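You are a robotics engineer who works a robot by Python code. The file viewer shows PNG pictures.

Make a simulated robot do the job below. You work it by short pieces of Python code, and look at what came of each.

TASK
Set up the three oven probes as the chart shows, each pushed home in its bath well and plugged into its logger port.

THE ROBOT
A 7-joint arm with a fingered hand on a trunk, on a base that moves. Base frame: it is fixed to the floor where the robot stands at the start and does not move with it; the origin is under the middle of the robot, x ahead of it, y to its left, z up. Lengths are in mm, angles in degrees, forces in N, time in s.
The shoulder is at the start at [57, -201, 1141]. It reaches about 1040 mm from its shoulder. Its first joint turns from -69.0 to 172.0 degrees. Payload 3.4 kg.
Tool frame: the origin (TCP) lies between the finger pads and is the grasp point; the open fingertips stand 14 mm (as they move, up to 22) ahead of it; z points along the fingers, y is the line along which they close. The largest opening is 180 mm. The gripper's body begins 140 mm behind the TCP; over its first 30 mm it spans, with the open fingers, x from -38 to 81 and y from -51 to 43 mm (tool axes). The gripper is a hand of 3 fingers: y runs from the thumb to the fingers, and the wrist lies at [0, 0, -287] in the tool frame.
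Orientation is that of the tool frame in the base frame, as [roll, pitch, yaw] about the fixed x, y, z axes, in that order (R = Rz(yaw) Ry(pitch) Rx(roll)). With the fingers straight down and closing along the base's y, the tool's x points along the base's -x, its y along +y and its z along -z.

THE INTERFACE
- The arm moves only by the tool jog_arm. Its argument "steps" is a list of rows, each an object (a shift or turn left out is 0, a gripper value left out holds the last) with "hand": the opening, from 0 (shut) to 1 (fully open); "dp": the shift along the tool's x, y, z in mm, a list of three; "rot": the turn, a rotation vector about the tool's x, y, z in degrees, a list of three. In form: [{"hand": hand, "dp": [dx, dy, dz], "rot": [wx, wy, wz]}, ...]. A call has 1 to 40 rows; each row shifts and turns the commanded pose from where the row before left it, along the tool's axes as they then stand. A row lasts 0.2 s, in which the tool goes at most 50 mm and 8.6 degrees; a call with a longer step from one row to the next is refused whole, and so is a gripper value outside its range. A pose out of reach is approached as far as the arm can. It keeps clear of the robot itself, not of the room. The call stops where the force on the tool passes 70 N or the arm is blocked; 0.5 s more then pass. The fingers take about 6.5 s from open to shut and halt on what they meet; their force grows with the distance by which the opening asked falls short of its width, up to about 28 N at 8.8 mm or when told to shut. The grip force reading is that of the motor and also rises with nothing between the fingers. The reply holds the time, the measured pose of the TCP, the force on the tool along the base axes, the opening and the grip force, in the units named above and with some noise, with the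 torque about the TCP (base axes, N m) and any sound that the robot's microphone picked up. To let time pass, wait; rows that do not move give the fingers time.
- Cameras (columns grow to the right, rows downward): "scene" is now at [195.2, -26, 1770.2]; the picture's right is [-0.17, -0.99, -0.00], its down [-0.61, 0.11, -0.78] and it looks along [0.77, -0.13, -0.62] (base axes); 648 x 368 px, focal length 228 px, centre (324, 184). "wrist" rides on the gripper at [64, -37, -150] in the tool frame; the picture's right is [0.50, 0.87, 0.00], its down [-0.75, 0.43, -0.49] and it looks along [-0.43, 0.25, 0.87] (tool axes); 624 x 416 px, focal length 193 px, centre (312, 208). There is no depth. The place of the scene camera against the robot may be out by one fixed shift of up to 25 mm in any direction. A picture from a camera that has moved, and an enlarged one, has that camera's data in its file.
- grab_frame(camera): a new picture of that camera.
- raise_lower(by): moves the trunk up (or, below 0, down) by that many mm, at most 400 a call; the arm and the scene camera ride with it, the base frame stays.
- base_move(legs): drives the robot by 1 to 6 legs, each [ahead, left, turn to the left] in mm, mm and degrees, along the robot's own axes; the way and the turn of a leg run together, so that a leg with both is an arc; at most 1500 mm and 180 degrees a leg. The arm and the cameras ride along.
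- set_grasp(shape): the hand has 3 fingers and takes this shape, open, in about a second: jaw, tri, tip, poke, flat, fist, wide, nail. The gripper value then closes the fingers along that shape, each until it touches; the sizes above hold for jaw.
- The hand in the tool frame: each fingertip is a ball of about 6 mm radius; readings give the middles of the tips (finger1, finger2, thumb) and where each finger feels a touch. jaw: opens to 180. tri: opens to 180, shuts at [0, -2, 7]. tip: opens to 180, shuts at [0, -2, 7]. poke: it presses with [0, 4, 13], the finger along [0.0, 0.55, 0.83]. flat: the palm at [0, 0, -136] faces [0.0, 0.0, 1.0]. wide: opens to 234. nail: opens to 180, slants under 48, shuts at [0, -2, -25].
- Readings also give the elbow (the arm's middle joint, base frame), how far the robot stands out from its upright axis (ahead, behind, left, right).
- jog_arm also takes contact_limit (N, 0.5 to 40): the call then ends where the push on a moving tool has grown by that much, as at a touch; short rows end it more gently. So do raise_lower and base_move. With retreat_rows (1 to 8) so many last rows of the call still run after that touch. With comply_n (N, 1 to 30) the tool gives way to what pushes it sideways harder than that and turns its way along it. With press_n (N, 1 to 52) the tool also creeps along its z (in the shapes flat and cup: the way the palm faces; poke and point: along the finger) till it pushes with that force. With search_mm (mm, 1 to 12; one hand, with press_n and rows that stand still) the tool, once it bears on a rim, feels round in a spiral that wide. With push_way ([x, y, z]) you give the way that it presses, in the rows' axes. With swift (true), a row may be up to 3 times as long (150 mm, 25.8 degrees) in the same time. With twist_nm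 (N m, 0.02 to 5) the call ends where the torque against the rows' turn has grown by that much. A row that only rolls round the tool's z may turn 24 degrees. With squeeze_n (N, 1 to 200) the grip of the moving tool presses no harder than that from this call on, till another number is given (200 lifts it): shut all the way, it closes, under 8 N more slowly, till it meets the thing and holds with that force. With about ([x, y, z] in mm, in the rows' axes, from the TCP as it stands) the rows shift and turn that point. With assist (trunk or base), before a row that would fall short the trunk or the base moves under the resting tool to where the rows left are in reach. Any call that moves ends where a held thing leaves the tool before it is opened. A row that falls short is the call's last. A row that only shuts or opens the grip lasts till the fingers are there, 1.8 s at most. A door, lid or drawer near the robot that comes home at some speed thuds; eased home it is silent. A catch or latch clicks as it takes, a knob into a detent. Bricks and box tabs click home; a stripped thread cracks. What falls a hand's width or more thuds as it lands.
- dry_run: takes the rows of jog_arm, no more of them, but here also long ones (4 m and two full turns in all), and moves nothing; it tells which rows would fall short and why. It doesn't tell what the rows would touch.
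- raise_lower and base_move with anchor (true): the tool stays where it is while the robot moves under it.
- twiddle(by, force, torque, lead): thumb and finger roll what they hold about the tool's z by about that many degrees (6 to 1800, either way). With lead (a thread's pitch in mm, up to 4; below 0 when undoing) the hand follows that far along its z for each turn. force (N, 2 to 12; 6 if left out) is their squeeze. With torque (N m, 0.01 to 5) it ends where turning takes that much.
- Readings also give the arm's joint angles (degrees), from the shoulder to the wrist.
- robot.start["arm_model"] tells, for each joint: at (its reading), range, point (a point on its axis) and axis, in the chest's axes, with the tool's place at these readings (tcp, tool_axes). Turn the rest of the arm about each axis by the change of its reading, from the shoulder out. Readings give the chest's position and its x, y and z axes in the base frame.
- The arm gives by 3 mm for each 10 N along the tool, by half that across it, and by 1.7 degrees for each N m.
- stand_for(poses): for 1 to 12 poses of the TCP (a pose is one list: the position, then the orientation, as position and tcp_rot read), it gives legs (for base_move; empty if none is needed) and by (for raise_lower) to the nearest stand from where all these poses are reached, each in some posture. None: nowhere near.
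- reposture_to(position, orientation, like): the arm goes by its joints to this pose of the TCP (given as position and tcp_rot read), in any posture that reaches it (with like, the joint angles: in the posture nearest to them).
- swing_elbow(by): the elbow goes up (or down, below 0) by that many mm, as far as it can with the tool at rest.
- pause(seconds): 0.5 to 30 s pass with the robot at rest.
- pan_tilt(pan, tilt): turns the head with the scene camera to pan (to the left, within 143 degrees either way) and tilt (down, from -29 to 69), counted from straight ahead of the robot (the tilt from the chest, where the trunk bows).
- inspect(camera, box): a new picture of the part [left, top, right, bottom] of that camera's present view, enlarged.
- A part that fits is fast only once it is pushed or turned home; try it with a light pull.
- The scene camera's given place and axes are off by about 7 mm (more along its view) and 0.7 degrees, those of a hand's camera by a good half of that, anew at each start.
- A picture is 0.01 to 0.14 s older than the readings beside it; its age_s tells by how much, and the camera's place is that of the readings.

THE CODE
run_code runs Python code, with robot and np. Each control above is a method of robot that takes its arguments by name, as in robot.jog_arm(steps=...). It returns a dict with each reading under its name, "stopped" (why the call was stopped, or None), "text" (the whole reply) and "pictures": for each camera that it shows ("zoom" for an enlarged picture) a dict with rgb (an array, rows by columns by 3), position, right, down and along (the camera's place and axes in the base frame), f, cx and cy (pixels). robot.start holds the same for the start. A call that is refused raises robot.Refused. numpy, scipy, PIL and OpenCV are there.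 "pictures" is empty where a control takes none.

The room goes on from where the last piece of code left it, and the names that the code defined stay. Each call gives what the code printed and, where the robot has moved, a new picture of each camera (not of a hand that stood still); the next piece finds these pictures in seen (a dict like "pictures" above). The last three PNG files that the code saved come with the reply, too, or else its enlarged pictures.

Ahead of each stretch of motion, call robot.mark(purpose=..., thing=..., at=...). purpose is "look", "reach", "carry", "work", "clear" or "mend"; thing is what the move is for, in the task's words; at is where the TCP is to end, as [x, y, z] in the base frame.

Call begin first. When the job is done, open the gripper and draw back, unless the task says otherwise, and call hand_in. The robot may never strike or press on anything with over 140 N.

Request:
begin()

```text
The code runs in /workdir/runs/start0.
clock: 0.0
position: [393.2, -207.5, 1122.5]
tcp_rot: [179.9, -0.1, 180.0]
contact_force: [-0.3, -0.1, 0.6]
torque: [-0.02, 0.01, -0.02]
grip_width: 179.8
grip_force: 0.2
shape: jaw
fingertips: [[82.7, 47.6, 6.6], [-82.9, 48.3, 6.8], [0.6, -95.8, 6.8]]
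joint angles: [3.9, 144.2, 19.3, 113.9, -35.7, 78.4, 119.5]
elbow: [104.2, -416.8, 1457.2]
trunk travel left (down, up): [-249.0, 293.0]
robot x, y, heading: [1.3, -0.9, -0.3]
stands out: [485.0, 255.0, 252.0, 507.0]
chest position: [40.4, -5.0, 1142.4]
chest axes: [[0.9919, 0.0005, -0.1268], [0.0, 1.0, 0.0042], [0.1268, -0.0042, 0.9919]]
head pan, tilt: [-9.5, 38.2]
at 0 s; pictures: scene, wrist
```

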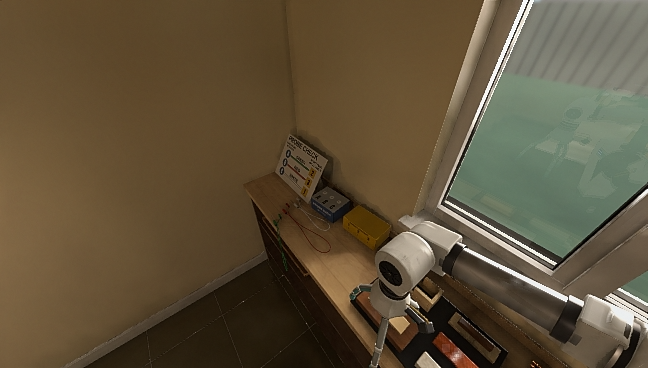

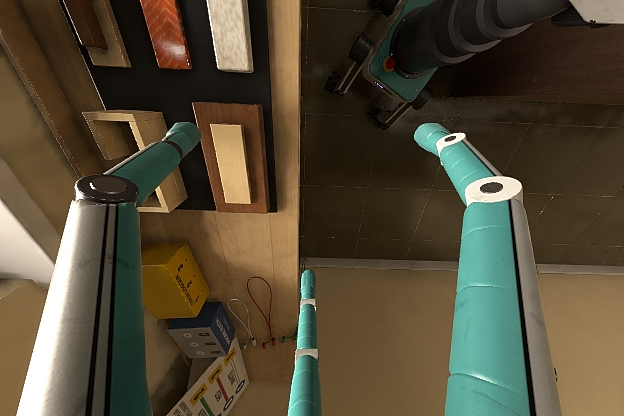

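```python
from PIL import Image
print(robot.start.keys())
for k,v in robot.start.items():
    if k not in('pictures','text'): print(k,v)
for c,p in robot.start['pictures'].items():
    print(c,{k:v for k,v in p.items() if k!='rgb'})
r=robot.inspect(camera='scene',box=[240,120,400,280])
z=r['pictures']['zoom']; print(z['rgb'].shape,{k:v for k,v in z.items() if k!='rgb'})
Image.fromarray(z['rgb']).save('a.png')
r=robot.inspect(camera='scene',box=[265,128,345,208])
Image.fromarray(r['pictures']['zoom']['rgb']).save('b.png')
r=robot.inspect(camera='wrist',box=[130,230,330,416])
Image.fromarray(r['pictures']['zoom']['rgb']).save('c.png')
```

```text
dict_keys(['stopped', 'text', 'clock', 'position', 'tcp_rot', 'contact_force', 'torque', 'grip_width', 'grip_force', 'shape', 'fingertips', 'joint angles', 'elbow', 'trunk travel left (down, up)', 'robot x, y, heading', 'stands out', 'chest position', 'chest axes', 'head pan, tilt', 'pictures', 'arm_model'])
stopped None
clock 0.0
position [393.2, -207.5, 1122.5]
tcp_rot [179.9, -0.1, 180.0]
contact_force [-0.3, -0.1, 0.6]
torque [-0.02, 0.01, -0.02]
grip_width 179.8
grip_force 0.2
shape jaw
fingertips [[82.7, 47.6, 6.6], [-82.9, 48.3, 6.8], [0.6, -95.8, 6.8]]
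joint angles [3.9, 144.2, 19.3, 113.9, -35.7, 78.4, 119.5]
elbow [104.2, -416.8, 1457.2]
trunk travel left (down, up) [-249.0, 293.0]
robot x, y, heading [1.3, -0.9, -0.3]
stands out [485.0, 255.0, 252.0, 507.0]
chest position [40.4, -5.0, 1142.4]
chest axes [[0.9919, 0.0005, -0.1268], [0.0, 1.0, 0.0042], [0.1268, -0.0042, 0.9919]]
head pan, tilt [-9.5, 38.2]
arm_model {'at': [3.93, 144.23, 19.27, 113.87, -35.68, 78.44, 119.48], 'range': [[-66.0, 170.0], [-23.0, 147.0], [-147.0, 147.0], [2.0, 144.0], [-164.0, 164.0], [-115.0, 115.0], [-172.0, 172.0]], 'point': [[17.2, -121.2, 0.9], [17.2, -196.1, 1.2], [10.5, -263.2, 94.9], [24.7, -411.1, 321.8], [134.2, -370.1, 338.5], [312.5, -196.2, 311.7], [319.6, -196.6, 257.1]], 'axis': [[-0.0005, -1.0, 0.0042], [-0.9975, 0.0002, -0.0709], [-0.0578, -0.5811, 0.8118], [-0.3679, 0.7683, 0.5238], [0.8721, 0.4806, -0.0924], [-0.487, 0.8707, -0.0685], [0.1281, -0.0063, -0.9917]], 'slides': [False, False, False, False, False, False, False], 'tcp': [349.3, -198.0, 26.8], 'tool_axes': [[-0.9918, 0.0003, -0.1281], [0.0011, 1.0, -0.0062], [0.1281, -0.0063, -0.9917]]}
scene {'position': array([ 195.2,  -26. , 1770.2]), 'right': array([-0.1653, -0.9862, -0.0038]), 'down': array([-0.6112,  0.1054, -0.7844]), 'along': array([ 0.774 , -0.1273, -0.6203]), 'f': 227.7, 'cx': 324.0, 'cy': 184.0, 'age_s': 0.036}
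wrist {'position': array([ 329.6, -244. , 1271.8]), 'right': array([-0.4995,  0.8664,  0.0033]), 'down': array([0.7545, 0.4331, 0.4931]), 'along': array([ 0.4257,  0.2488, -0.87  ]), 'f': 193.3, 'cx': 312.0, 'cy': 208.0, 'age_s': 0.013}
(368, 648, 3) {'position': array([ 195.2,  -26. , 1770.2]), 'right': array([-0.1653, -0.9862, -0.0038]), 'down': array([-0.6112,  0.1054, -0.7844]), 'along': array([ 0.774 , -0.1273, -0.6203]), 'f': 523.7, 'cx': 333.2, 'cy': 147.2, 'age_s': 0.036}
at 0 s; pictures: a.png, b.png, c.png
```

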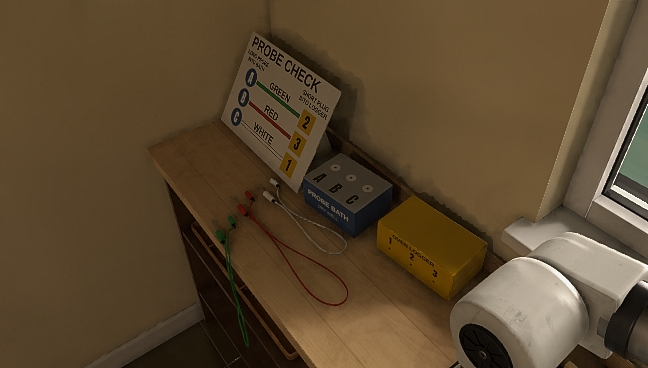

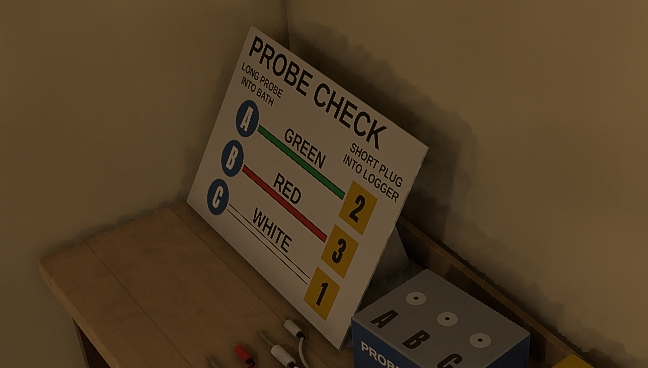

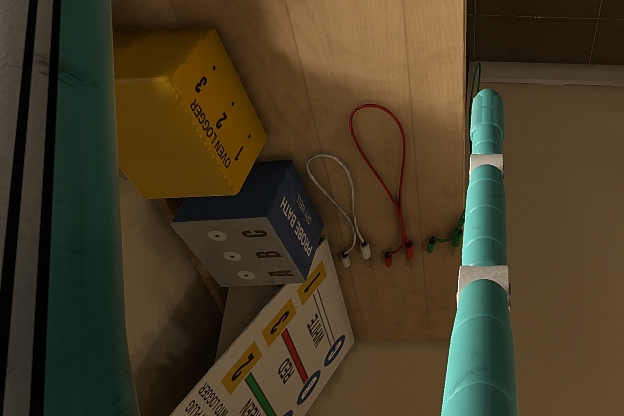

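```python
import pickle
P={}
def zoom(cam,box,name,gain=1.0):
    r=robot.inspect(camera=cam,box=box)
    z=r['pictures']['zoom']; P[name]=z
    im=z['rgb']
    if gain!=1: im=(255*(im/255.)**(1/gain)).astype(np.uint8)
    Image.fromarray(im).resize((im.shape[1]*2,im.shape[0]*2),Image.LANCZOS).save(name+'.png')
    return z
P['s0']=robot.start['pictures']['scene'];P['w0']=robot.start['pictures']['wrist']
zoom('scene',[262,190,322,230],'s0plugs',1.6)
zoom('scene',[300,180,400,255],'s0box',1.6)
zoom('wrist',[220,320,300,365],'w0plugs',1.6)
```

```text
at 0 s; pictures: s0plugs.png, s0box.png, w0plugs.png
```

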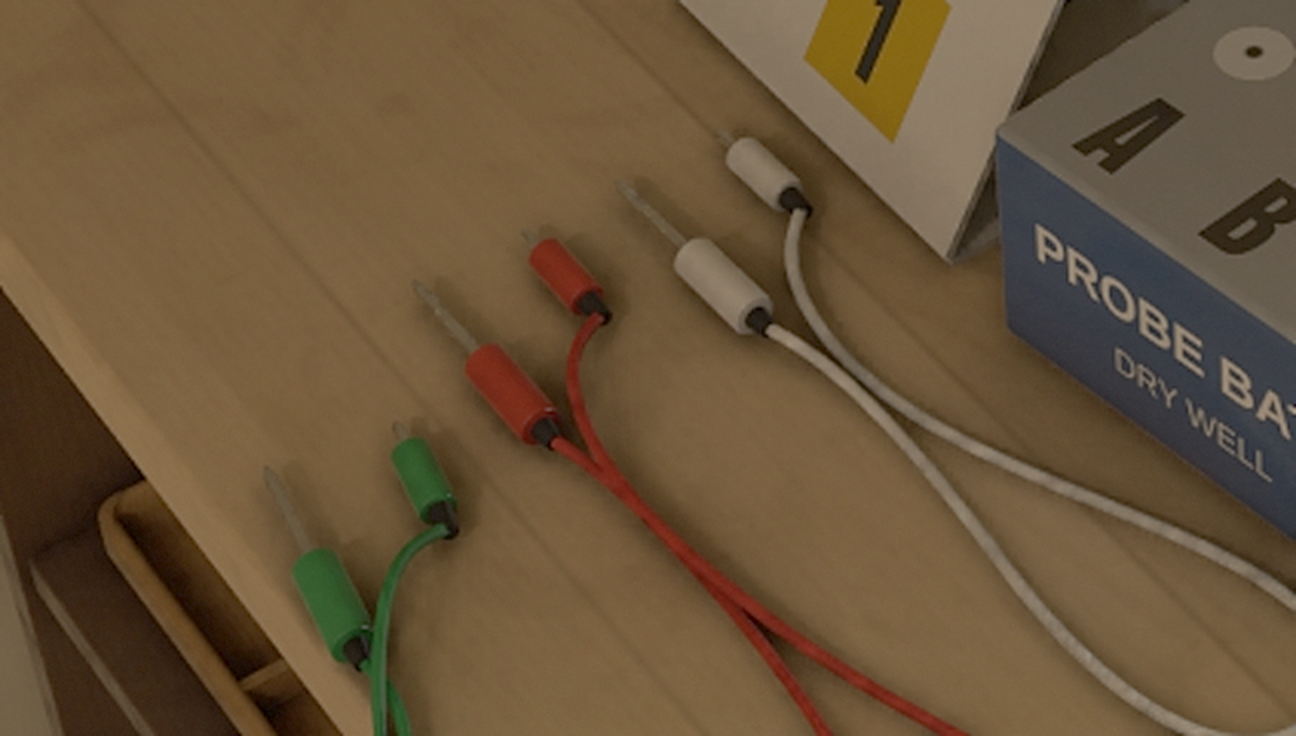

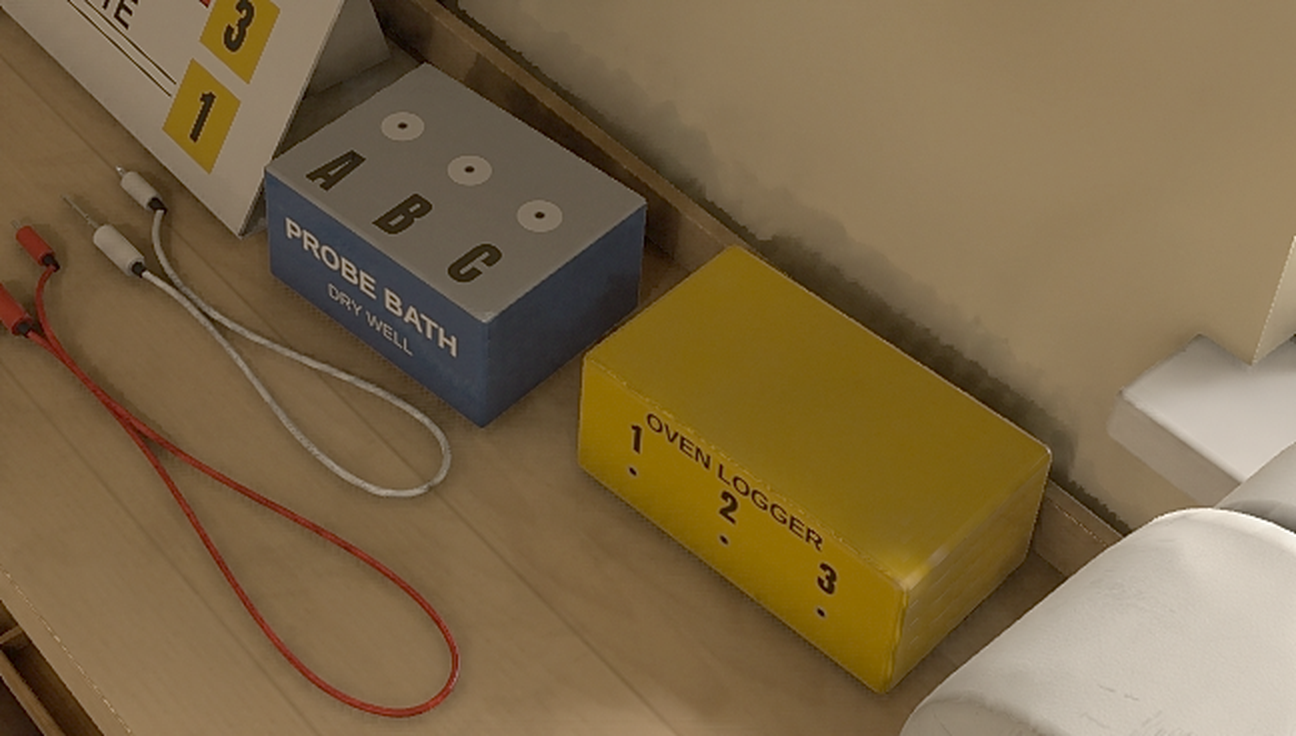

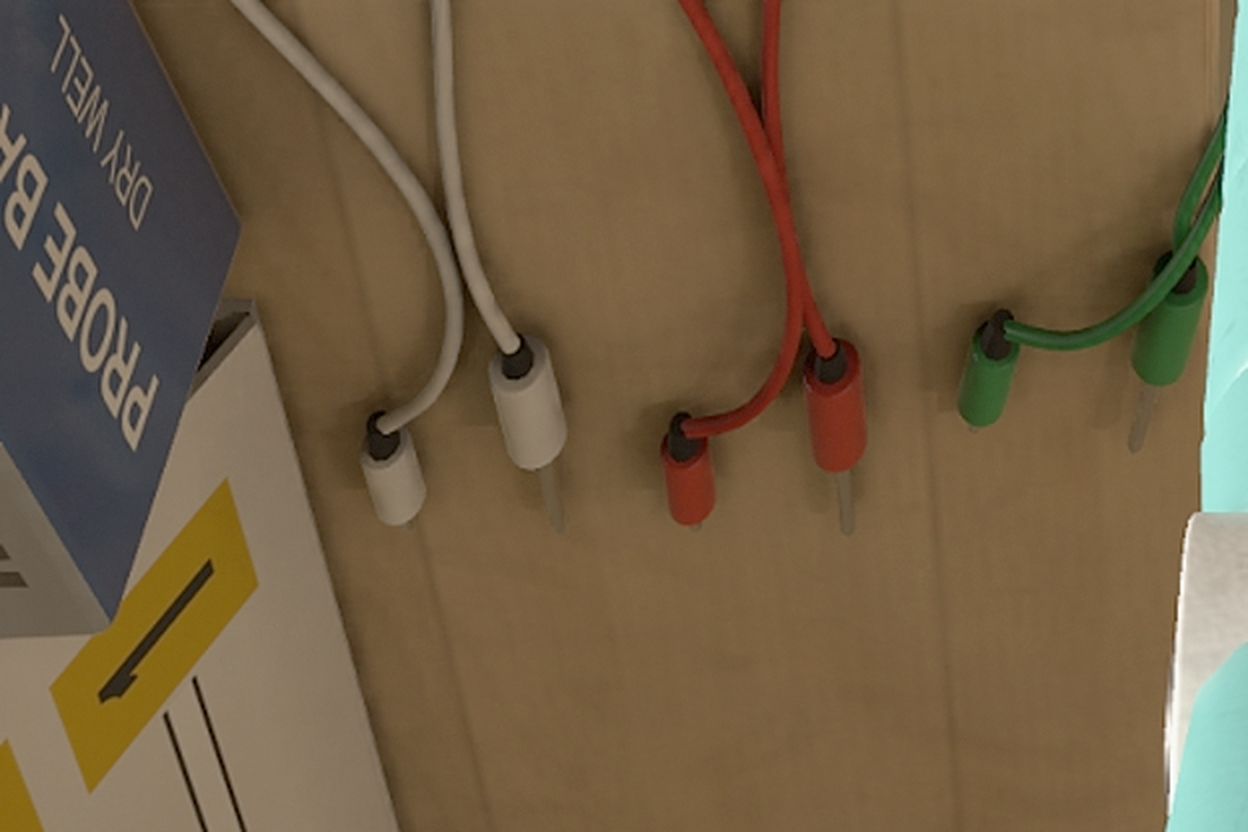

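```python
np.set_printoptions(precision=1,suppress=True,linewidth=150)
def ray(p,u,v,s=2):
    if isinstance(p,str): p=P[p]
    u=u/s;v=v/s
    d=np.array(p['along'])+np.array(p['right'])*(u-p['cx'])/p['f']+np.array(p['down'])*(v-p['cy'])/p['f']
    return np.array(p['position'],float),d/np.linalg.norm(d)
def tri(*rs):
    A=np.zeros((3,3));b=np.zeros(3)
    for o,d in rs:
        M=np.eye(3)-np.outer(d,d);A+=M;b+=M@o
    x=np.linalg.solve(A,b)
    return x,[round(float(np.linalg.norm(np.cross(x-o,d))),1) for o,d in rs]
def onz(r,z):
    o,d=r;return o+d*(z-o[2])/d[2]
def proj(p,X,s=2):
    if isinstance(p,str): p=P[p]
    d=np.array(X)-p['position'];w=d@p['along']
    return np.array([(p['cx']+p['f']*(d@p['right'])/w)*s,(p['cy']+p['f']*(d@p['down'])/w)*s])
pairs={'wS':((763,173),(393,480)),'wL':((722,285),(527,405)),'rS':((565,275),(688,478)),'rL':((512,393),(835,407)),'gS':((424,478),(989,376)),'gL':((333,603),(1170,320)),
'wLtip':((620,181),(560,530)),'rLtip':((416,282),(849,533)),'gLtip':((268,468),(1135,450))}
for k,(a,b) in pairs.items(): print(k,*tri(ray('s0plugs',*a),ray('w0plugs',*b)))
zoom('wrist',[135,235,245,365],'w0box',1.6)
zoom('scene',[230,150,430,368],'s0front',1.8)
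```

```text
wS [1200.4  -41.3  873.5] [4.6, 4.6]
wL [1152.5  -24.5  872.2] [4.4, 4.4]
rS [1164.5   23.5  872.7] [4.1, 4.1]
rL [1115.6   41.8  872.5] [3.7, 3.7]
gS [1084.7   68.8  872.1] [3.3, 3.3]
gL [1039.2   95.3  872.7] [3.0, 3.0]
wLtip [1204.     4.6  873.3] [3.9, 3.9]
rLtip [1167.7   69.5  873.8] [3.6, 3.6]
gLtip [1094.1  114.1  874.4] [3.0, 3.0]
at 0 s; pictures: w0box.png, s0front.png
```

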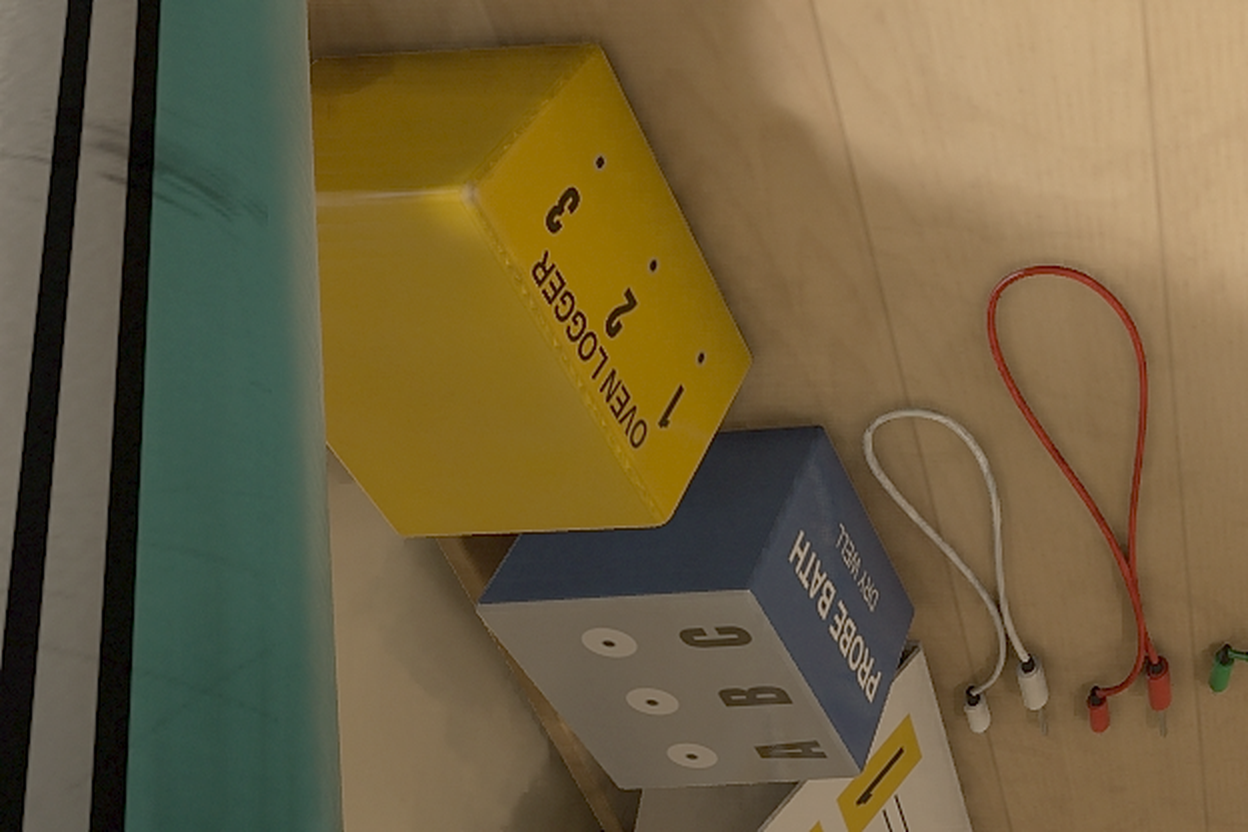

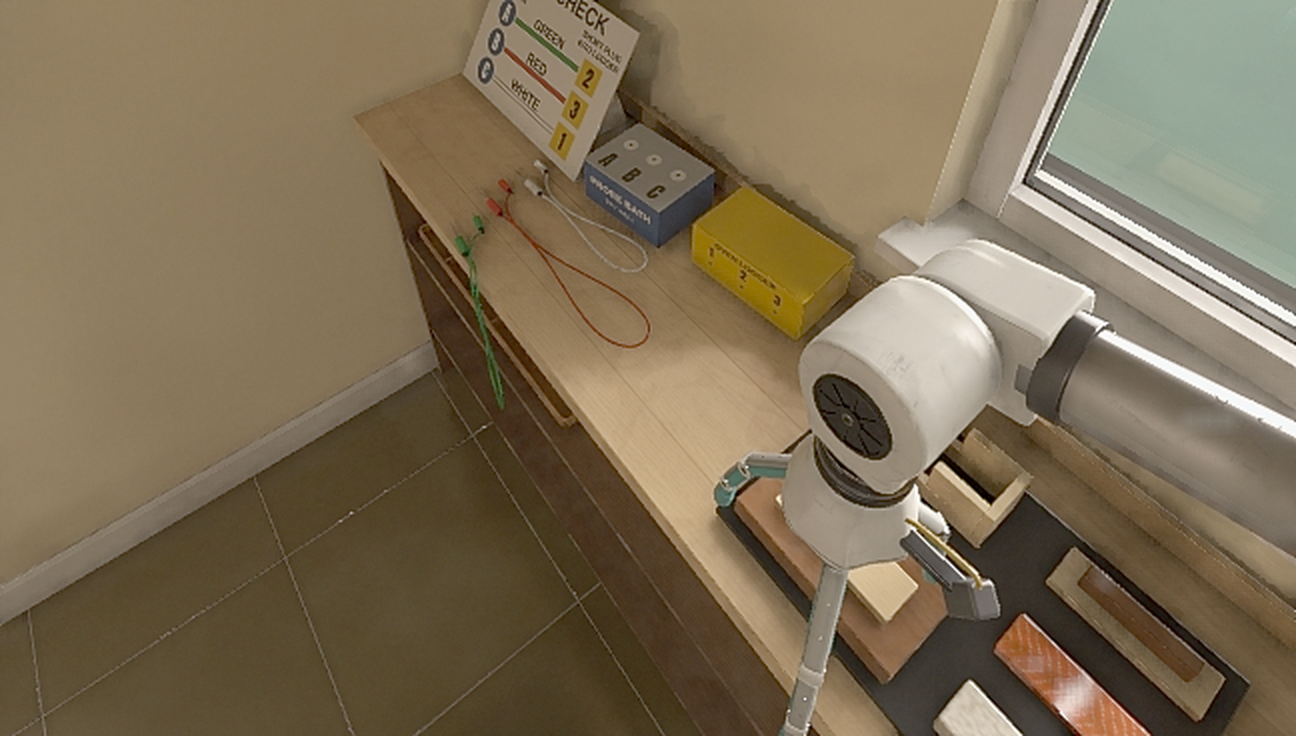

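```python
pairs={'A':((402,126),(691,756)),'B':((469,170),(652,702)),'C':((539,215),(609,643)),'1':((632,471),(700,358)),'2':((724,540),(653,265)),'3':((821,612),(600,162)),
'bathTFR':((487,321),(750,591)),'bathTFL':((265,169),(860,776)),'bathTBR':((646,200),(478,604)),'bathBFR':((483,427),(821,427)),'bathBFL':((271,275),(914,612)),
'logBFR':((884,694),(599,44)),'logBFL':((579,465),(752,361)),'logTFL':((584,357),(668,525)),'logTBL':((735,246),(402,536)),'chartB':((243,236),(920,645))}
T0={}
for k,(a,b) in pairs.items():
    x,e=tri(ray('s0box',*a),ray('w0box',*b));T0[k]=x;print(k,x,e)
for uv in [(354,117),(470,268),(600,440),(760,650),(462,74),(620,92),(1100,450)]: print(uv,onz(ray('s0front',*uv),864))
for uv in [(437,370),(700,735),(0,640),(255,475)]: print(uv,onz(ray('s0front',*uv),0))
print(onz(ray('w0',300,20,1),864),onz(ray('w0',299,250,1),864))
```

```text
A [1143.9 -191.9  950. ] [5.7, 5.7]
B [1101.1 -222.1  949.5] [5.6, 5.6]
C [1060.  -252.6  948.3] [5.5, 5.5]
1 [ 927.7 -273.9  887.1] [4.9, 4.9]
2 [ 877.9 -308.4  885.4] [4.8, 4.8]
3 [ 829.4 -343.3  882.7] [4.8, 4.8]
bathTFR [ 987.5 -207.8  946.9] [3.9, 3.9]
bathTFL [1120.7 -110.5  950.2] [5.3, 5.3]
bathTBR [1064.8 -313.5  944.8] [5.1, 5.1]
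bathBFR [ 992.2 -208.4  861.5] [4.0, 4.0]
bathBFL [1122.  -110.4  867.5] [4.9, 4.9]
logBFR [ 799.5 -368.1  851.8] [3.9, 3.9]
logBFL [ 957.4 -253.6  861.7] [4.3, 4.3]
logTFL [ 955.8 -252.3  945.7] [4.8, 4.8]
logTBL [1018.6 -350.8  947.6] [5.8, 5.8]
chartB [1155.6  -96.8  867.7] [3.4, 3.4]
(354, 117) [1407.6  301.1  864. ]
(470, 268) [996.6  86.3 864. ]
(600, 440) [691.6 -70.8 864. ]
(760, 650) [ 443.8 -199.6  864. ]
(462, 74) [1515.8   99.1  864. ]
(620, 92) [1400.1 -208.8  864. ]
(1100, 450) [ 576.6 -671.5  864. ]
(437, 370) [1426.9  280.7    0. ]
(700, 735) [ 570.  -216.5    0. ]
(0, 640) [ 949.7 1125.5    0. ]
(255, 475) [1214.6  692.7    0. ]
[ 245.9 -312.3  864. ] [662.7 -91.9 864. ]
at 0 s; pictures: none, as the robot has not moved
```

```python
zoom('scene',[335,270,450,368],'s0hand',1.6)
zoom('wrist',[310,0,624,160],'w0base',1.8)
zoom('scene',[255,195,325,285],'s0green',1.9)
print([m for m in dir(robot) if not m.startswith('_')])
```

```text
['Refused', 'start']
at 0 s; pictures: s0hand.png, w0base.png, s0green.png
```

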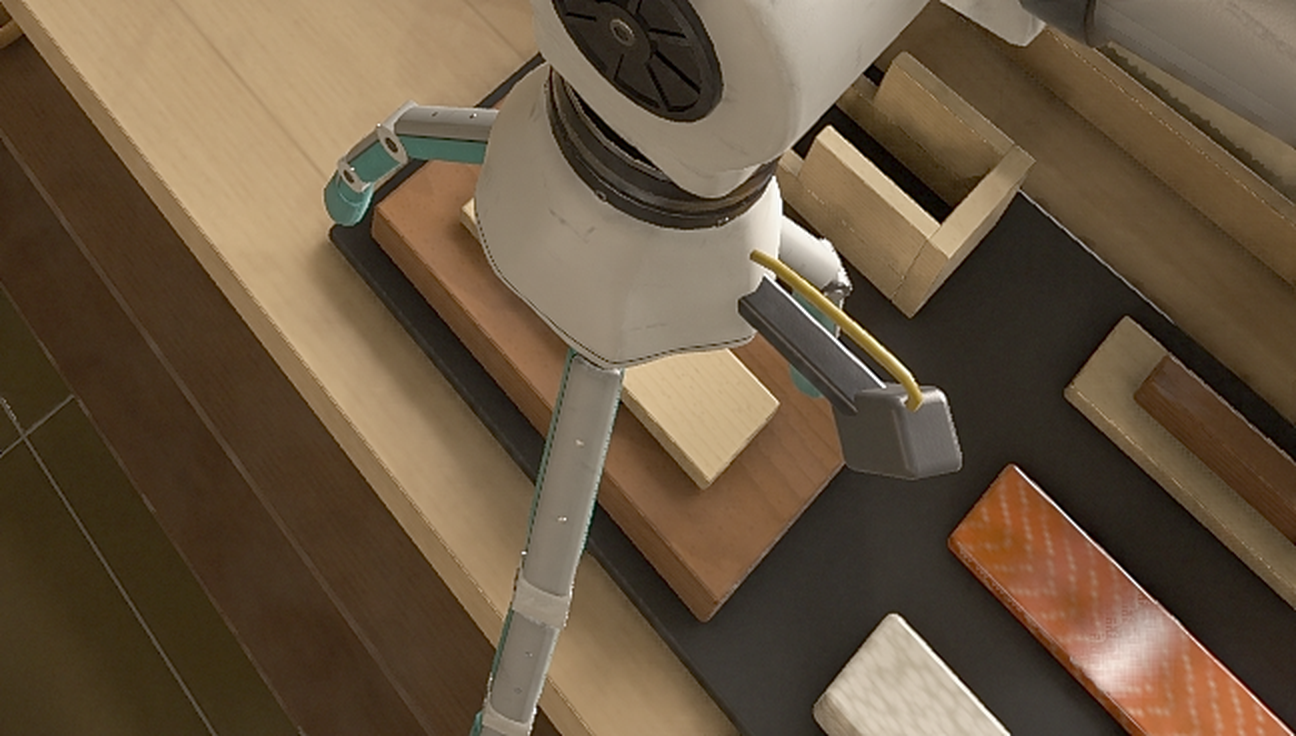

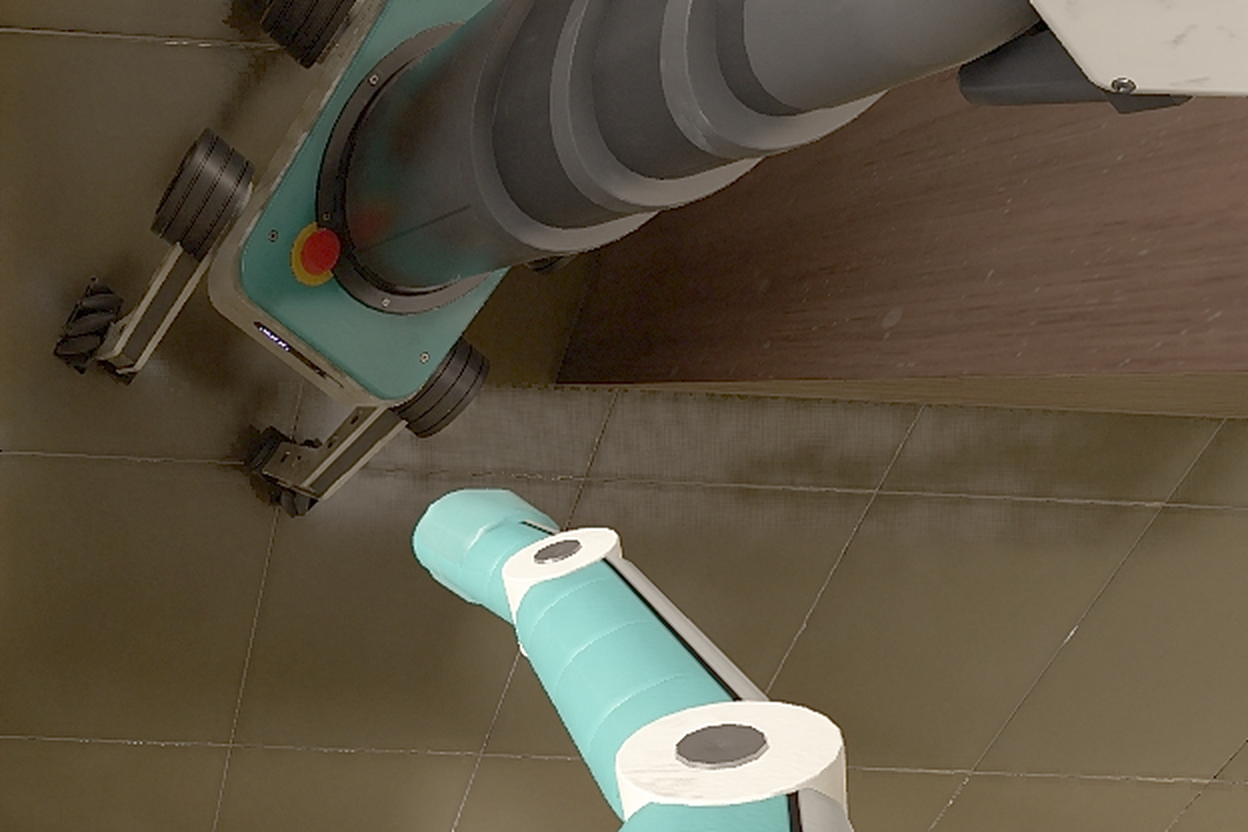

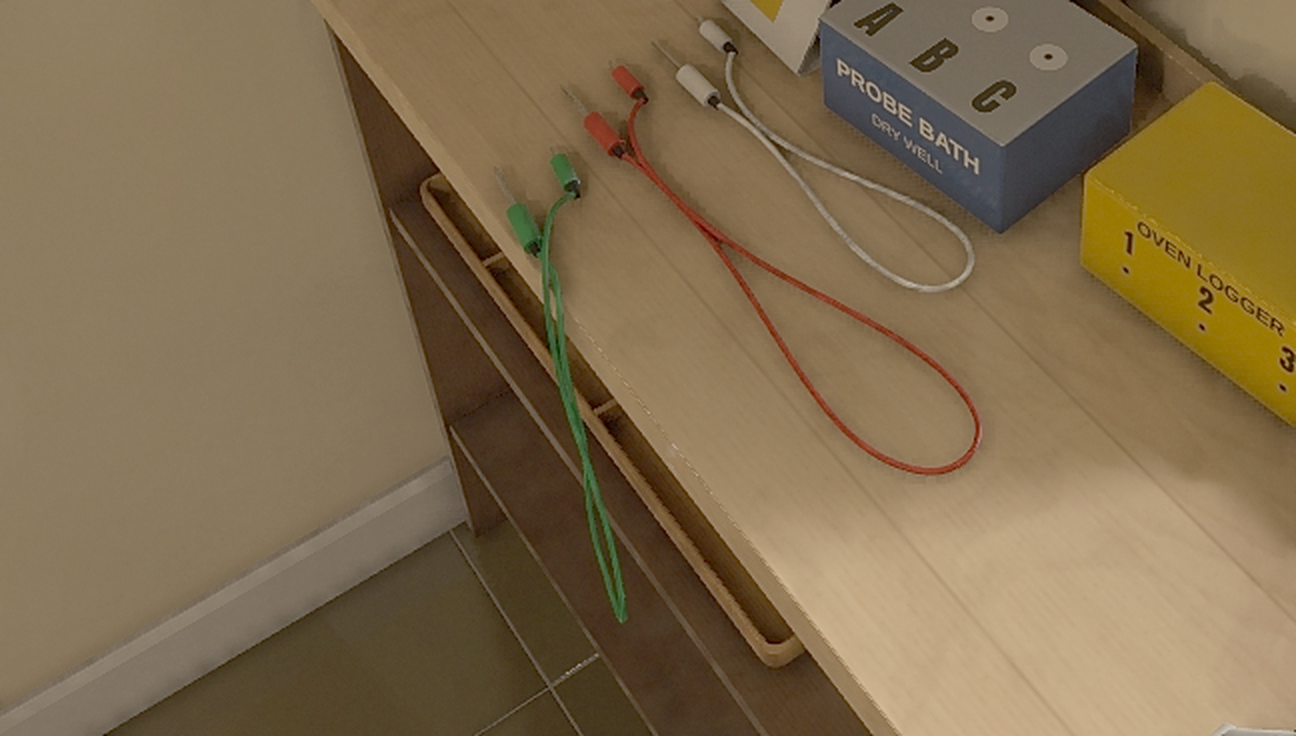

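```python
for uv in [(557,383),(600,250),(75,370),(295,515),(430,435),(160,215)]: print(uv,onz(ray('w0base',*uv),0))
from scipy.spatial.transform import Rotation as Rot
AM=robot.start['arm_model']
def Rof(r): return Rot.from_euler('xyz',r,degrees=True).as_matrix()
def rpy(R): return Rot.from_matrix(R).as_euler('xyz',degrees=True)
def RV(ax,deg):
    ax=np.array(ax,float);return Rot.from_rotvec(ax/np.linalg.norm(ax)*np.radians(deg)).as_matrix()
# finger joints by the wrist camera: intersect with radial plane of each finger
R0=Rof(robot.start['tcp_rot']);p0=np.array(robot.start['position'])
def intool(r,R=R0,p=p0): return R.T@(r[0]-p),R.T@r[1]
for name,uv,ang,off in [('f1 tip',(430,136),30,0),('f1 dip',(451,139),30,7),('f1 pip',(493,188),30,8),('th tip',(182,135),-90,0),('th pip',(104,186),-90,-8)]:
    o,d=intool(ray('w0',*uv,1));a=np.radians(ang);n=np.array([np.sin(a),-np.cos(a),0])
    x=o+d*(off-o@n)/(d@n);print(name,x,x[:2]@[np.cos(a),np.sin(a)])
zoom('wrist',[300,60,624,330],'w0floor',1.8)
```

```text
(557, 383) [-75.6 437.7   0. ]
(600, 250) [-210.6  363.6    0. ]
(75, 370) [ 256.9 -170.9    0. ]
(295, 515) [249.7 228.    0. ]
(430, 435) [ 64.4 328.3   0. ]
(160, 215) [  53.5 -168.1    0. ]
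f1 tip [86.  49.7 -2.1] 99.30712371114211
f1 dip [ 85.7  41.4 -35.8] 94.87767128491684
f1 pip [ 71.9  32.3 -87.1] 78.36520203744291
th tip [   0.  -102.9   -8.2] 102.86889965824247
th pip [  8.  -82.9 -90.3] 82.91405983275361
at 0 s; pictures: w0floor.png
```

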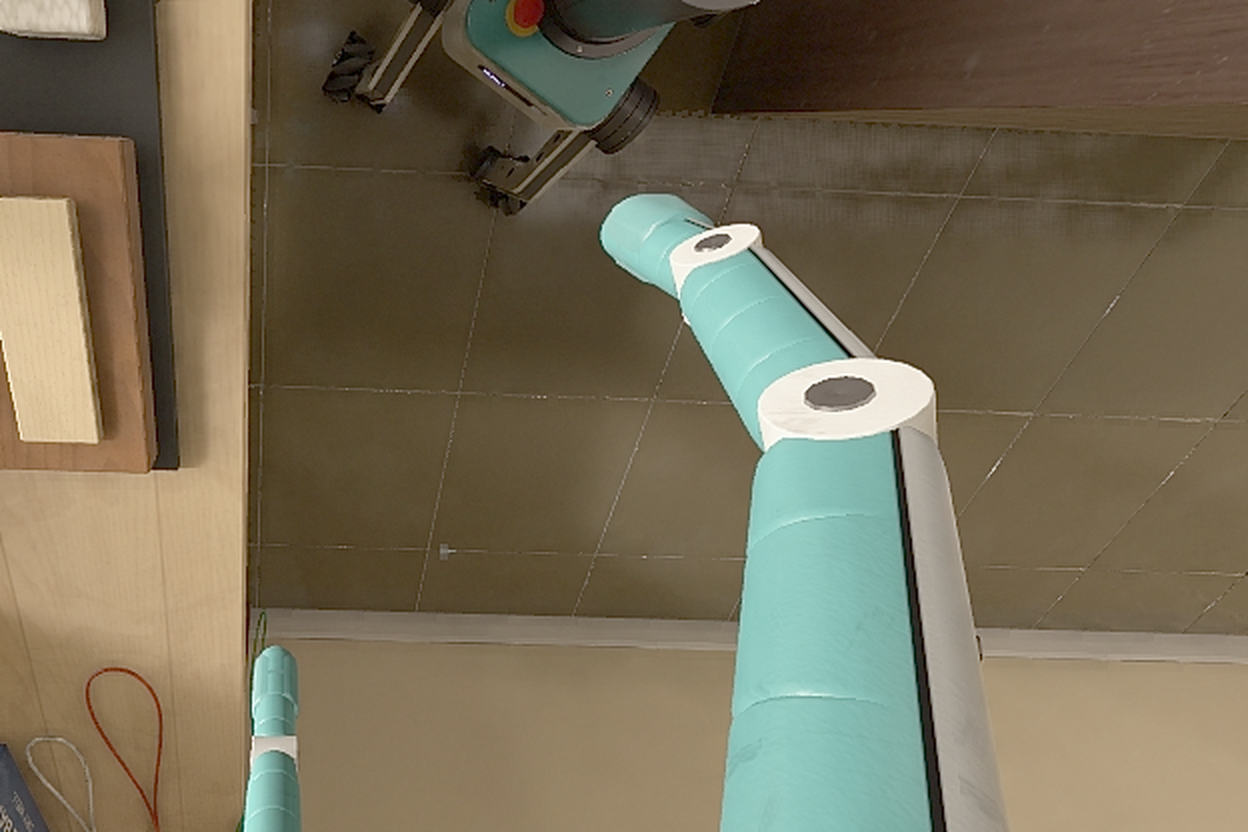

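```python
from scipy.optimize import least_squares
TH=-62.2
C=RV([0,0,1],TH)   # counter frame -> base frame (X to wall, Y along the counter to the left)
c2b=lambda x:C@np.array(x,float)
b2c=lambda x:C.T@np.array(x,float)
q0=np.array(AM['at']);pts=np.array(AM['point']);axs=np.array(AM['axis']);axs/=np.linalg.norm(axs,axis=1)[:,None];rng=np.array(AM['range'])
tcp0=np.array(AM['tcp']);TA=np.array(AM['tool_axes']).T
def fk(q):
    R=np.eye(3);t=np.zeros(3);J=[]
    for i in range(7):
        J.append(R@pts[i]+t)
        Ri=Rot.from_rotvec(axs[i]*np.radians(q[i]-q0[i])).as_matrix()
        t=R@(pts[i]-Ri@pts[i])+t;R=R@Ri
    return R@tcp0+t,R@TA,J
Rc0=np.array(robot.start['chest axes']).T;pc0=np.array(robot.start['chest position'])
print(Rc0@tcp0+pc0,rpy(Rc0@TA))
def ik(p,R,pc,Rc,qi,w=0.03):
    pl=Rc.T@(p-pc);Rl=Rc.T@R;mid=rng.mean(1);half=(rng[:,1]-rng[:,0])/2
    def f(q):
        a,B,J=fk(q)
        return np.r_[a-pl,300*Rot.from_matrix(B@Rl.T).as_rotvec(),w*(q-qi),4*((q-mid)/half)**5]
    s=least_squares(f,np.clip(qi,rng[:,0]+.1,rng[:,1]-.1),bounds=(rng[:,0],rng[:,1]))
    return s.x,np.linalg.norm(s.fun[:6]),[Rc@j+pc for j in fk(s.x)[2]]
def Rgrip(axis,up,al):
    # axis: pin direction, up: side on which hand and thumb are; al: slant of tool z from the axis
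    a=np.array(axis,float);a/=np.linalg.norm(a);u=np.array(up,float);u-=a*(u@a);u/=np.linalg.norm(u)
    s,c=np.sin(np.radians(al)),np.cos(np.radians(al))
    z=c*a-s*u;y=-(s*a+c*u)
    return np.c_[np.cross(y,z),y,z]
hd=lambda d:np.array([np.cos(np.radians(d)),np.sin(np.radians(d)),0])
Z=np.array([0,0,1.])
poses={'gL':([400,964,875],Rgrip(hd(82),Z,30)),'A':([703,923,990],Rgrip(-Z,hd(-120),30)),'wS':([596,1043,875],Rgrip(hd(85),Z,30)),'p1':([650,690,890],Rgrip(hd(7.5),Z,30)),'rL':([483,1007,875],Rgrip(hd(90),Z,30)),'C':([717,820,990],Rgrip(-Z,hd(-120),30)),'gS':([444,992,875],Rgrip(hd(85),Z,30)),'p3':([665,570,890],Rgrip(hd(7.5),Z,30))}
for st in [(0,950,0),(-60,900,0),(0,850,20),(-60,800,20),(0,1000,-15)]:
    Rb=RV(Z,st[2]);pc=np.array([st[0],st[1],0])+Rb@pc0;Rc=Rb@Rc0;q=q0.copy();print(st)
    for k,(p,R) in poses.items():
        q,e,J=ik(np.array(p,float),R,pc,Rc,q);print('  ',k,q.round(0),round(e,1),J[3].round(0))
```

```text
[ 390.3 -202.9 1123.9] [-179.9    0.1  180. ]
(0, 950, 0)
   gL [ -46.  136.   28.  129. -131.  -15.   34.] 0.1 [ 304.  491. 1290.]
   A [ -35.  147.   29.  103. -164.  -20.  -82.] 134.1 [ 301.  552. 1366.]
   wS [ -63.  147.   50.  100. -164.  -23.   74.] 24.4 [ 381.  560. 1235.]
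   p1 [ -50.  115.   43.  126. -157.   44.   90.] 0.2 [ 221.  408. 1219.]
   rL [ -53.  146.   39.  113. -154.  -24.   62.] 0.2 [ 356.  550. 1284.]
   C [ -33.  147.   20.   95. -164.  -31.  -84.] 109.3 [ 291.  548. 1374.]
   gS [ -49.  143.   32.  121. -136.  -19.   44.] 0.2 [ 337.  533. 1296.]
   p3 [ -38.  100.   31.  112. -139.   24.   58.] 0.1 [ 135.  373. 1179.]
(-60, 900, 0)
   gL [ -53.  143.   39.  120. -136.  -13.   46.] 0.2 [ 287.  483. 1279.]
   A [ -44.  147.   37.   97. -164.  -16.  -84.] 167.8 [ 272.  505. 1331.]
   wS [ -66.  147.   55.   98. -164.  -19.   74.] 75.4 [ 325.  511. 1221.]
   p1 [ -55.  129.   46.  117. -156.   44.   98.] 0.2 [ 239.  416. 1245.]
   rL [ -62.  147.   50.  106. -164.  -22.   72.] 22.4 [ 319.  510. 1242.]
   C [ -40.  147.   28.   90. -164.  -27.  -85.] 140.3 [ 260.  502. 1344.]
   gS [ -57.  147.   46.  113. -156.  -15.   68.] 0.6 [ 309.  509. 1267.]
   p3 [ -50.  115.   41.  108. -149.   27.   79.] 0.2 [ 166.  360. 1219.]
(0, 850, 20)
   gL [-43. 128.   9. 137. -75. -22. -26.] 0.3 [ 419.  468. 1269.]
   A [ -66.  126.   82.   95.  -86.   64. -172.] 38.9 [ 452.  491. 1210.]
   wS [ -66.  128.   45.  119.   62.    2. -158.] 3.6 [ 456.  493. 1192.]
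   p1 [-38.  91.   8. 142.  -7. -63. -79.] 0.2 [ 281.  329. 1124.]
   rL [ -66.  117.   40.  132.   23.   -0. -132.] 6.1 [ 416.  432. 1173.]
   C [ -64.  115.   81.  101.  -90.   66. -172.] 72.9 [ 411.  430. 1197.]
   gS [-66. 114.  39. 129. -56.  -1. -52.] 2.7 [ 406.  420. 1168.]
   p3 [ -49.   63.   34.  137.    8.  -46. -113.] 0.1 [ 134.  311. 1032.]
(-60, 800, 20)
   gL [-50. 133.  23. 126. -78. -17. -13.] 0.2 [ 386.  458. 1264.]
   A [ -66.  136.   78.   84.  -86.   60. -172.] 55.0 [ 417.  500. 1221.]
   wS [ -66.  140.   42.  105.   56.   11. -146.] 0.4 [ 426.  516. 1207.]
   p1 [-45. 114.  14. 133.  -2. -62. -59.] 0.1 [ 322.  355. 1217.]
   rL [ -66.  128.   45.  124.   60.    2. -159.] 5.6 [ 397.  445. 1193.]
   C [ -65.  125.   79.   91.  -90.   62. -172.] 81.8 [ 386.  431. 1209.]
   gS [-66. 126.  45. 119. -70.  -1. -28.] 15.3 [ 391.  434. 1190.]
   p3 [-17. 124. -27. 125. -23. -43. -31.] 0.0 [ 276.  359. 1313.]
(0, 1000, -15)
   gL [-49. 147.  23. 140.  81.  20. 172.] 12.1 [ 231.  524. 1302.]
   A [-66. 147.  73.  83. -58.  50. 146.] 71.0 [ 272.  528. 1230.]
   wS [-66. 147.  64. 111. 151. -20. 115.] 78.3 [ 272.  527. 1225.]
   p1 [-45. 147.  23. 120. 164.  35. 144.] 33.0 [ 220.  527. 1321.]
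   rL [-63. 147.  44. 131.  82.   6. 172.] 56.9 [ 265.  523. 1234.]
   C [-66. 147.  70.  71. -51.  58. 133.] 38.3 [ 272.  528. 1228.]
   gS [-56. 147.  36. 135.  84.  13. 172.] 28.9 [ 252.  523. 1266.]
   p3 [-42. 143.  18. 110. 161.  23. 146.] 0.4 [ 195.  508. 1320.]
at 0 s; pictures: none, as the robot has not moved
```

```python
from scipy.spatial.transform import Slerp
def G(axis,up,al,k=0): return Rgrip(axis,up,al)@RV(Z,k)
def simpath(seq,pc,Rc,q,show=True):
    p,R,_=fk(q);p=Rc@p+pc;R=Rc@R;worst=0
    for name,(p1,R1) in seq:
        sl=Slerp([0,1],Rot.from_matrix([R,R1]));em=0
        for t in np.linspace(0,1,7)[1:]:
            q,e,J=ik(p+(np.array(p1)-p)*t+Z*80*np.sin(np.pi*t),sl(t).as_matrix(),pc,Rc,q);em=max(em,e)
        p,R=np.array(p1,float),R1
        if show: print('  ',name,q.round(0),round(em,1),J[3].round(0))
    return q
for k in (120,-120):
  for st in [(0,1000,0),(30,930,15)]:
    seq=[('gL',([400,964,875],G(hd(82),Z,30,k))),('A',([703,923,990],G(-Z,hd(-150),30,k))),('rL',([483,1007,875],G(hd(90),Z,30,k))),('C',([717,820,990],G(-Z,hd(-150),30,k))),('wS',([596,1043,875],G(hd(85),Z,30,k))),('p1',([650,690,890],G(hd(7.5),Z,30,k))),('gS',([444,992,875],G(hd(85),Z,30,k))),('p3',([665,570,890],G(hd(7.5),Z,30,k)))]
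    Rb=RV(Z,st[2]);pc=np.array([st[0],st[1],0])+Rb@pc0;Rc=Rb@Rc0;print(k,st,'cam side',G(hd(90),Z,30,k)@[64,-37,-150])
    simpath(seq,pc,Rc,q0.copy())
```

```text
120 (0, 1000, 0) cam side [   0.  -166.9   11. ]
   gL [-57. 109.  25. 134. -12.  14.   9.] 0.2 [ 195.  440. 1176.]
   A [-52. 143.  60.  88. -74.  52. -44.] 0.1 [ 344.  587. 1290.]
   rL [-56. 132.  26. 122.  26.  24. -17.] 0.1 [ 309.  522. 1237.]
   C [-47. 135.  49.  86. -63.  49. -61.] 0.1 [ 304.  544. 1293.]
   wS [-63. 142.  35. 105.  30.  26. -11.] 0.1 [ 363.  577. 1222.]
   p1 [-37. 113.   5. 125. -17. -35.  62.] 0.1 [ 185.  445. 1228.]
   gS [-57. 122.  26. 131.  17.  14. -13.] 0.1 [ 261.  478. 1209.]
   p3 [ 12.  89. -30. 117.  12. -22.  15.] 0.1 [  87.  414. 1121.]
120 (30, 930, 15) cam side [   0.  -166.9   11. ]
   gL [-15.  69.  -0. 138. -87.  37.  80.] 0.2 [207. 398. 999.]
   A [105.  55. -83. 102. -99.  77. -27.] 0.0 [ 448.  524. 1179.]
   rL [ 70.  74. -88. 122. -56.  26.  56.] 0.0 [ 348.  433. 1079.]
   C [109.  68. -88. 102. -93.  73. -40.] 0.0 [ 390.  461. 1176.]
   wS [ 75.  63. -88. 106. -54.  28.  59.] 0.0 [ 405.  483. 1063.]
   p1 [ 153.  117. -145.  137. -145.   57.  163.] 0.5 [161. 395. 993.]
   gS [ 70.  80. -92. 131. -67.  18.  67.] 0.3 [ 317.  412. 1096.]
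   p3 [ 27. 116. -68. 124. -43. -27.  86.] 0.1 [ 196.  394. 1275.]
-120 (0, 1000, 0) cam side [ -64.  -111.4  107. ]
   gL [-53. 111.  19. 136.  -1.  12. 119.] 0.2 [ 200.  443. 1189.]
   A [-52. 143.  60.  88. -74.  52.  76.] 0.1 [ 344.  587. 1290.]
   rL [-56. 132.  26. 122.  26.  24. 102.] 0.1 [ 310.  523. 1238.]
   C [-47. 135.  49.  86. -63.  49.  59.] 0.1 [ 304.  544. 1293.]
   wS [-63. 142.  35. 106.  31.  26. 108.] 0.1 [ 363.  577. 1223.]
   p1 [-51. 103.  25. 127.  -6. -37. 163.] 0.2 [ 159.  427. 1169.]
   gS [-55. 123.  24. 132.  23.  14. 101.] 0.1 [ 264.  482. 1217.]
   p3 [ 22.  89. -41. 117.  11. -21. 136.] 0.1 [  88.  414. 1122.]
-120 (30, 930, 15) cam side [ -64.  -111.4  107. ]
   gL [-31.  97.  -7. 143. -38.   1. 151.] 0.2 [ 286.  395. 1155.]
   A [-40. 132.  49. 102. -81.  53.  93.] 0.1 [ 414.  543. 1312.]
   rL [-57. 112.  26. 134.  11.   7. 112.] 0.2 [ 378.  452. 1184.]
   C [-29. 121.  35. 102. -75.  51.  77.] 0.0 [ 364.  481. 1298.]
   wS [-58. 125.  33. 124.  53.   9.  86.] 0.2 [ 436.  517. 1214.]
   p1 [ 60.  99. -93. 141. -12. -50. 162.] 0.2 [ 216.  373. 1155.]
   gS [-59. 104.  25. 139. -16.   2. 135.] 9.8 [ 339.  421. 1158.]
   p3 [  92.  112. -117.  131.   -3.  -27.  147.] 0.3 [ 117.  365. 1137.]
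at 0 s; pictures: none, as the robot has not moved
```

```python
S={}
def show(r,full=False):
    S.update({k:v for k,v in r.items() if k not in('pictures',)})
    if full: print(r['text']);return r
    print('t',r['clock'],'stop',r['stopped'],'| pos(c)',b2c(r['position']),'F(c)',b2c(r['contact_force']),'w',r['grip_width'],'gf',r['grip_force'],'q',np.round(r['joint angles']))
    return r
robot.mark(purpose='reach',thing='oven probes',at=c2b([393,773,1122]).tolist())
r=show(robot.base_move(legs=[[353,188,0],[313,523,-62]]),True)
print(b2c(r['robot x, y, heading'][:2]+[0]))
r=show(robot.pan_tilt(pan=-14,tilt=55),True)
```

```text
clock: 5.7
position: [872.6, 11.6, 1122.0]
tcp_rot: [179.7, -0.1, 118.4]
contact_force: [0.8, 0.0, 0.2]
torque: [0.02, 0.0, 0.03]
grip_width: 179.8
grip_force: 0.0
shape: jaw
fingertips: [[82.7, 47.6, 6.6], [-82.9, 48.3, 6.8], [0.6, -95.8, 6.8]]
joint angles: [4.0, 143.8, 19.0, 113.9, -35.8, 78.6, 119.3]
elbow: [545.8, 163.9, 1455.0]
trunk travel left (down, up): [-249.0, 293.0]
robot x, y, heading: [869.6, 461.5, -61.3]
stands out: [485.0, 282.0, 267.0, 509.0]
chest position: [886.0, 418.8, 1141.6]
chest axes: [[0.473, -0.8719, -0.1268], [0.8792, 0.4764, 0.0039], [0.057, -0.1133, 0.9919]]
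head pan, tilt: [-9.5, 38.2]
cut short: leg 2
[ -2.7 984.5   0. ]
clock: 6.9
position: [873.6, 12.0, 1122.3]
tcp_rot: [179.8, -0.1, 118.4]
contact_force: [-1.1, -0.2, -0.5]
torque: [0.01, 0.02, -0.03]
grip_width: 179.8
grip_force: 0.1
shape: jaw
fingertips: [[82.7, 47.6, 6.6], [-82.9, 48.3, 6.8], [0.6, -95.8, 6.8]]
joint angles: [3.9, 144.2, 19.3, 113.8, -35.6, 78.5, 119.5]
elbow: [551.3, 164.5, 1456.2]
trunk travel left (down, up): [-249.0, 293.0]
robot x, y, heading: [869.9, 461.7, -61.2]
stands out: [485.0, 282.0, 267.0, 507.0]
chest position: [885.9, 418.7, 1141.6]
chest axes: [[0.4731, -0.8718, -0.1268], [0.8792, 0.4765, 0.0042], [0.0567, -0.1135, 0.9919]]
head pan, tilt: [-13.9, 54.9]
at 7 s; pictures: scene, wrist
```

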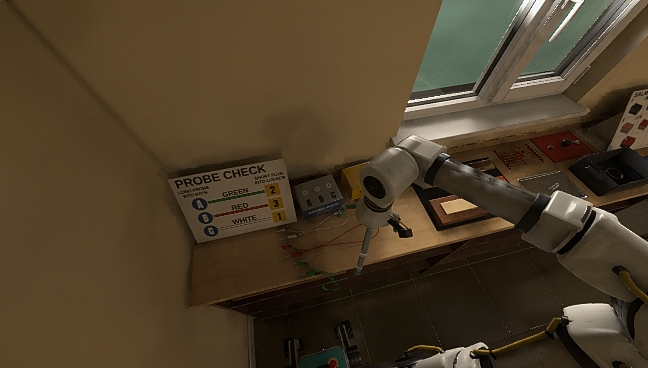

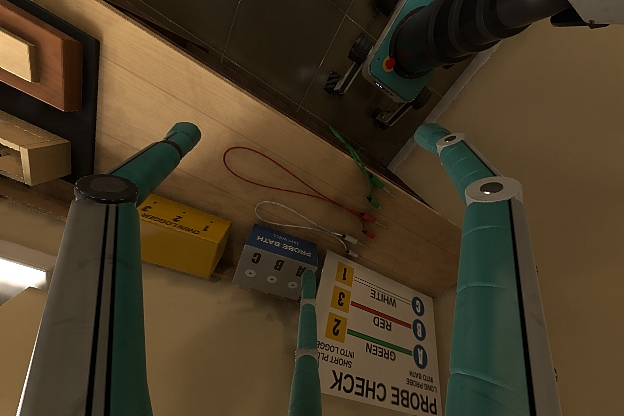

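```python
P['s1']=seen['scene'];P['w1']=seen['wrist']
_z=zoom
def zoom(cam,box,name,gain=1.6):
    r=robot.inspect(camera=cam,box=[float(b) for b in box])
    z=dict(r['pictures']['zoom']);z['cam']=cam
    if 'position' in r: z['tcp']=np.array(r['position']);z['R']=Rof(r['tcp_rot'])
    else: z['tcp']=np.array(S['position']);z['R']=Rof(S['tcp_rot'])
    P[name]=z
    im=(255*(z['rgb']/255.)**(1/gain)).astype(np.uint8)
    Image.fromarray(im).resize((im.shape[1]*2,im.shape[0]*2),Image.LANCZOS).save(name+'.png')
    return r
r=zoom('scene',[255,222,355,280],'s1plugs');print(r['text'])
zoom('wrist',[325,170,405,262],'w1plugs')
zoom('wrist',[135,185,330,305],'w1box');
```

```text
6.34 times; it has an f, cx and cy of its own
at 7 s; pictures: s1plugs.png, w1plugs.png, w1box.png
```

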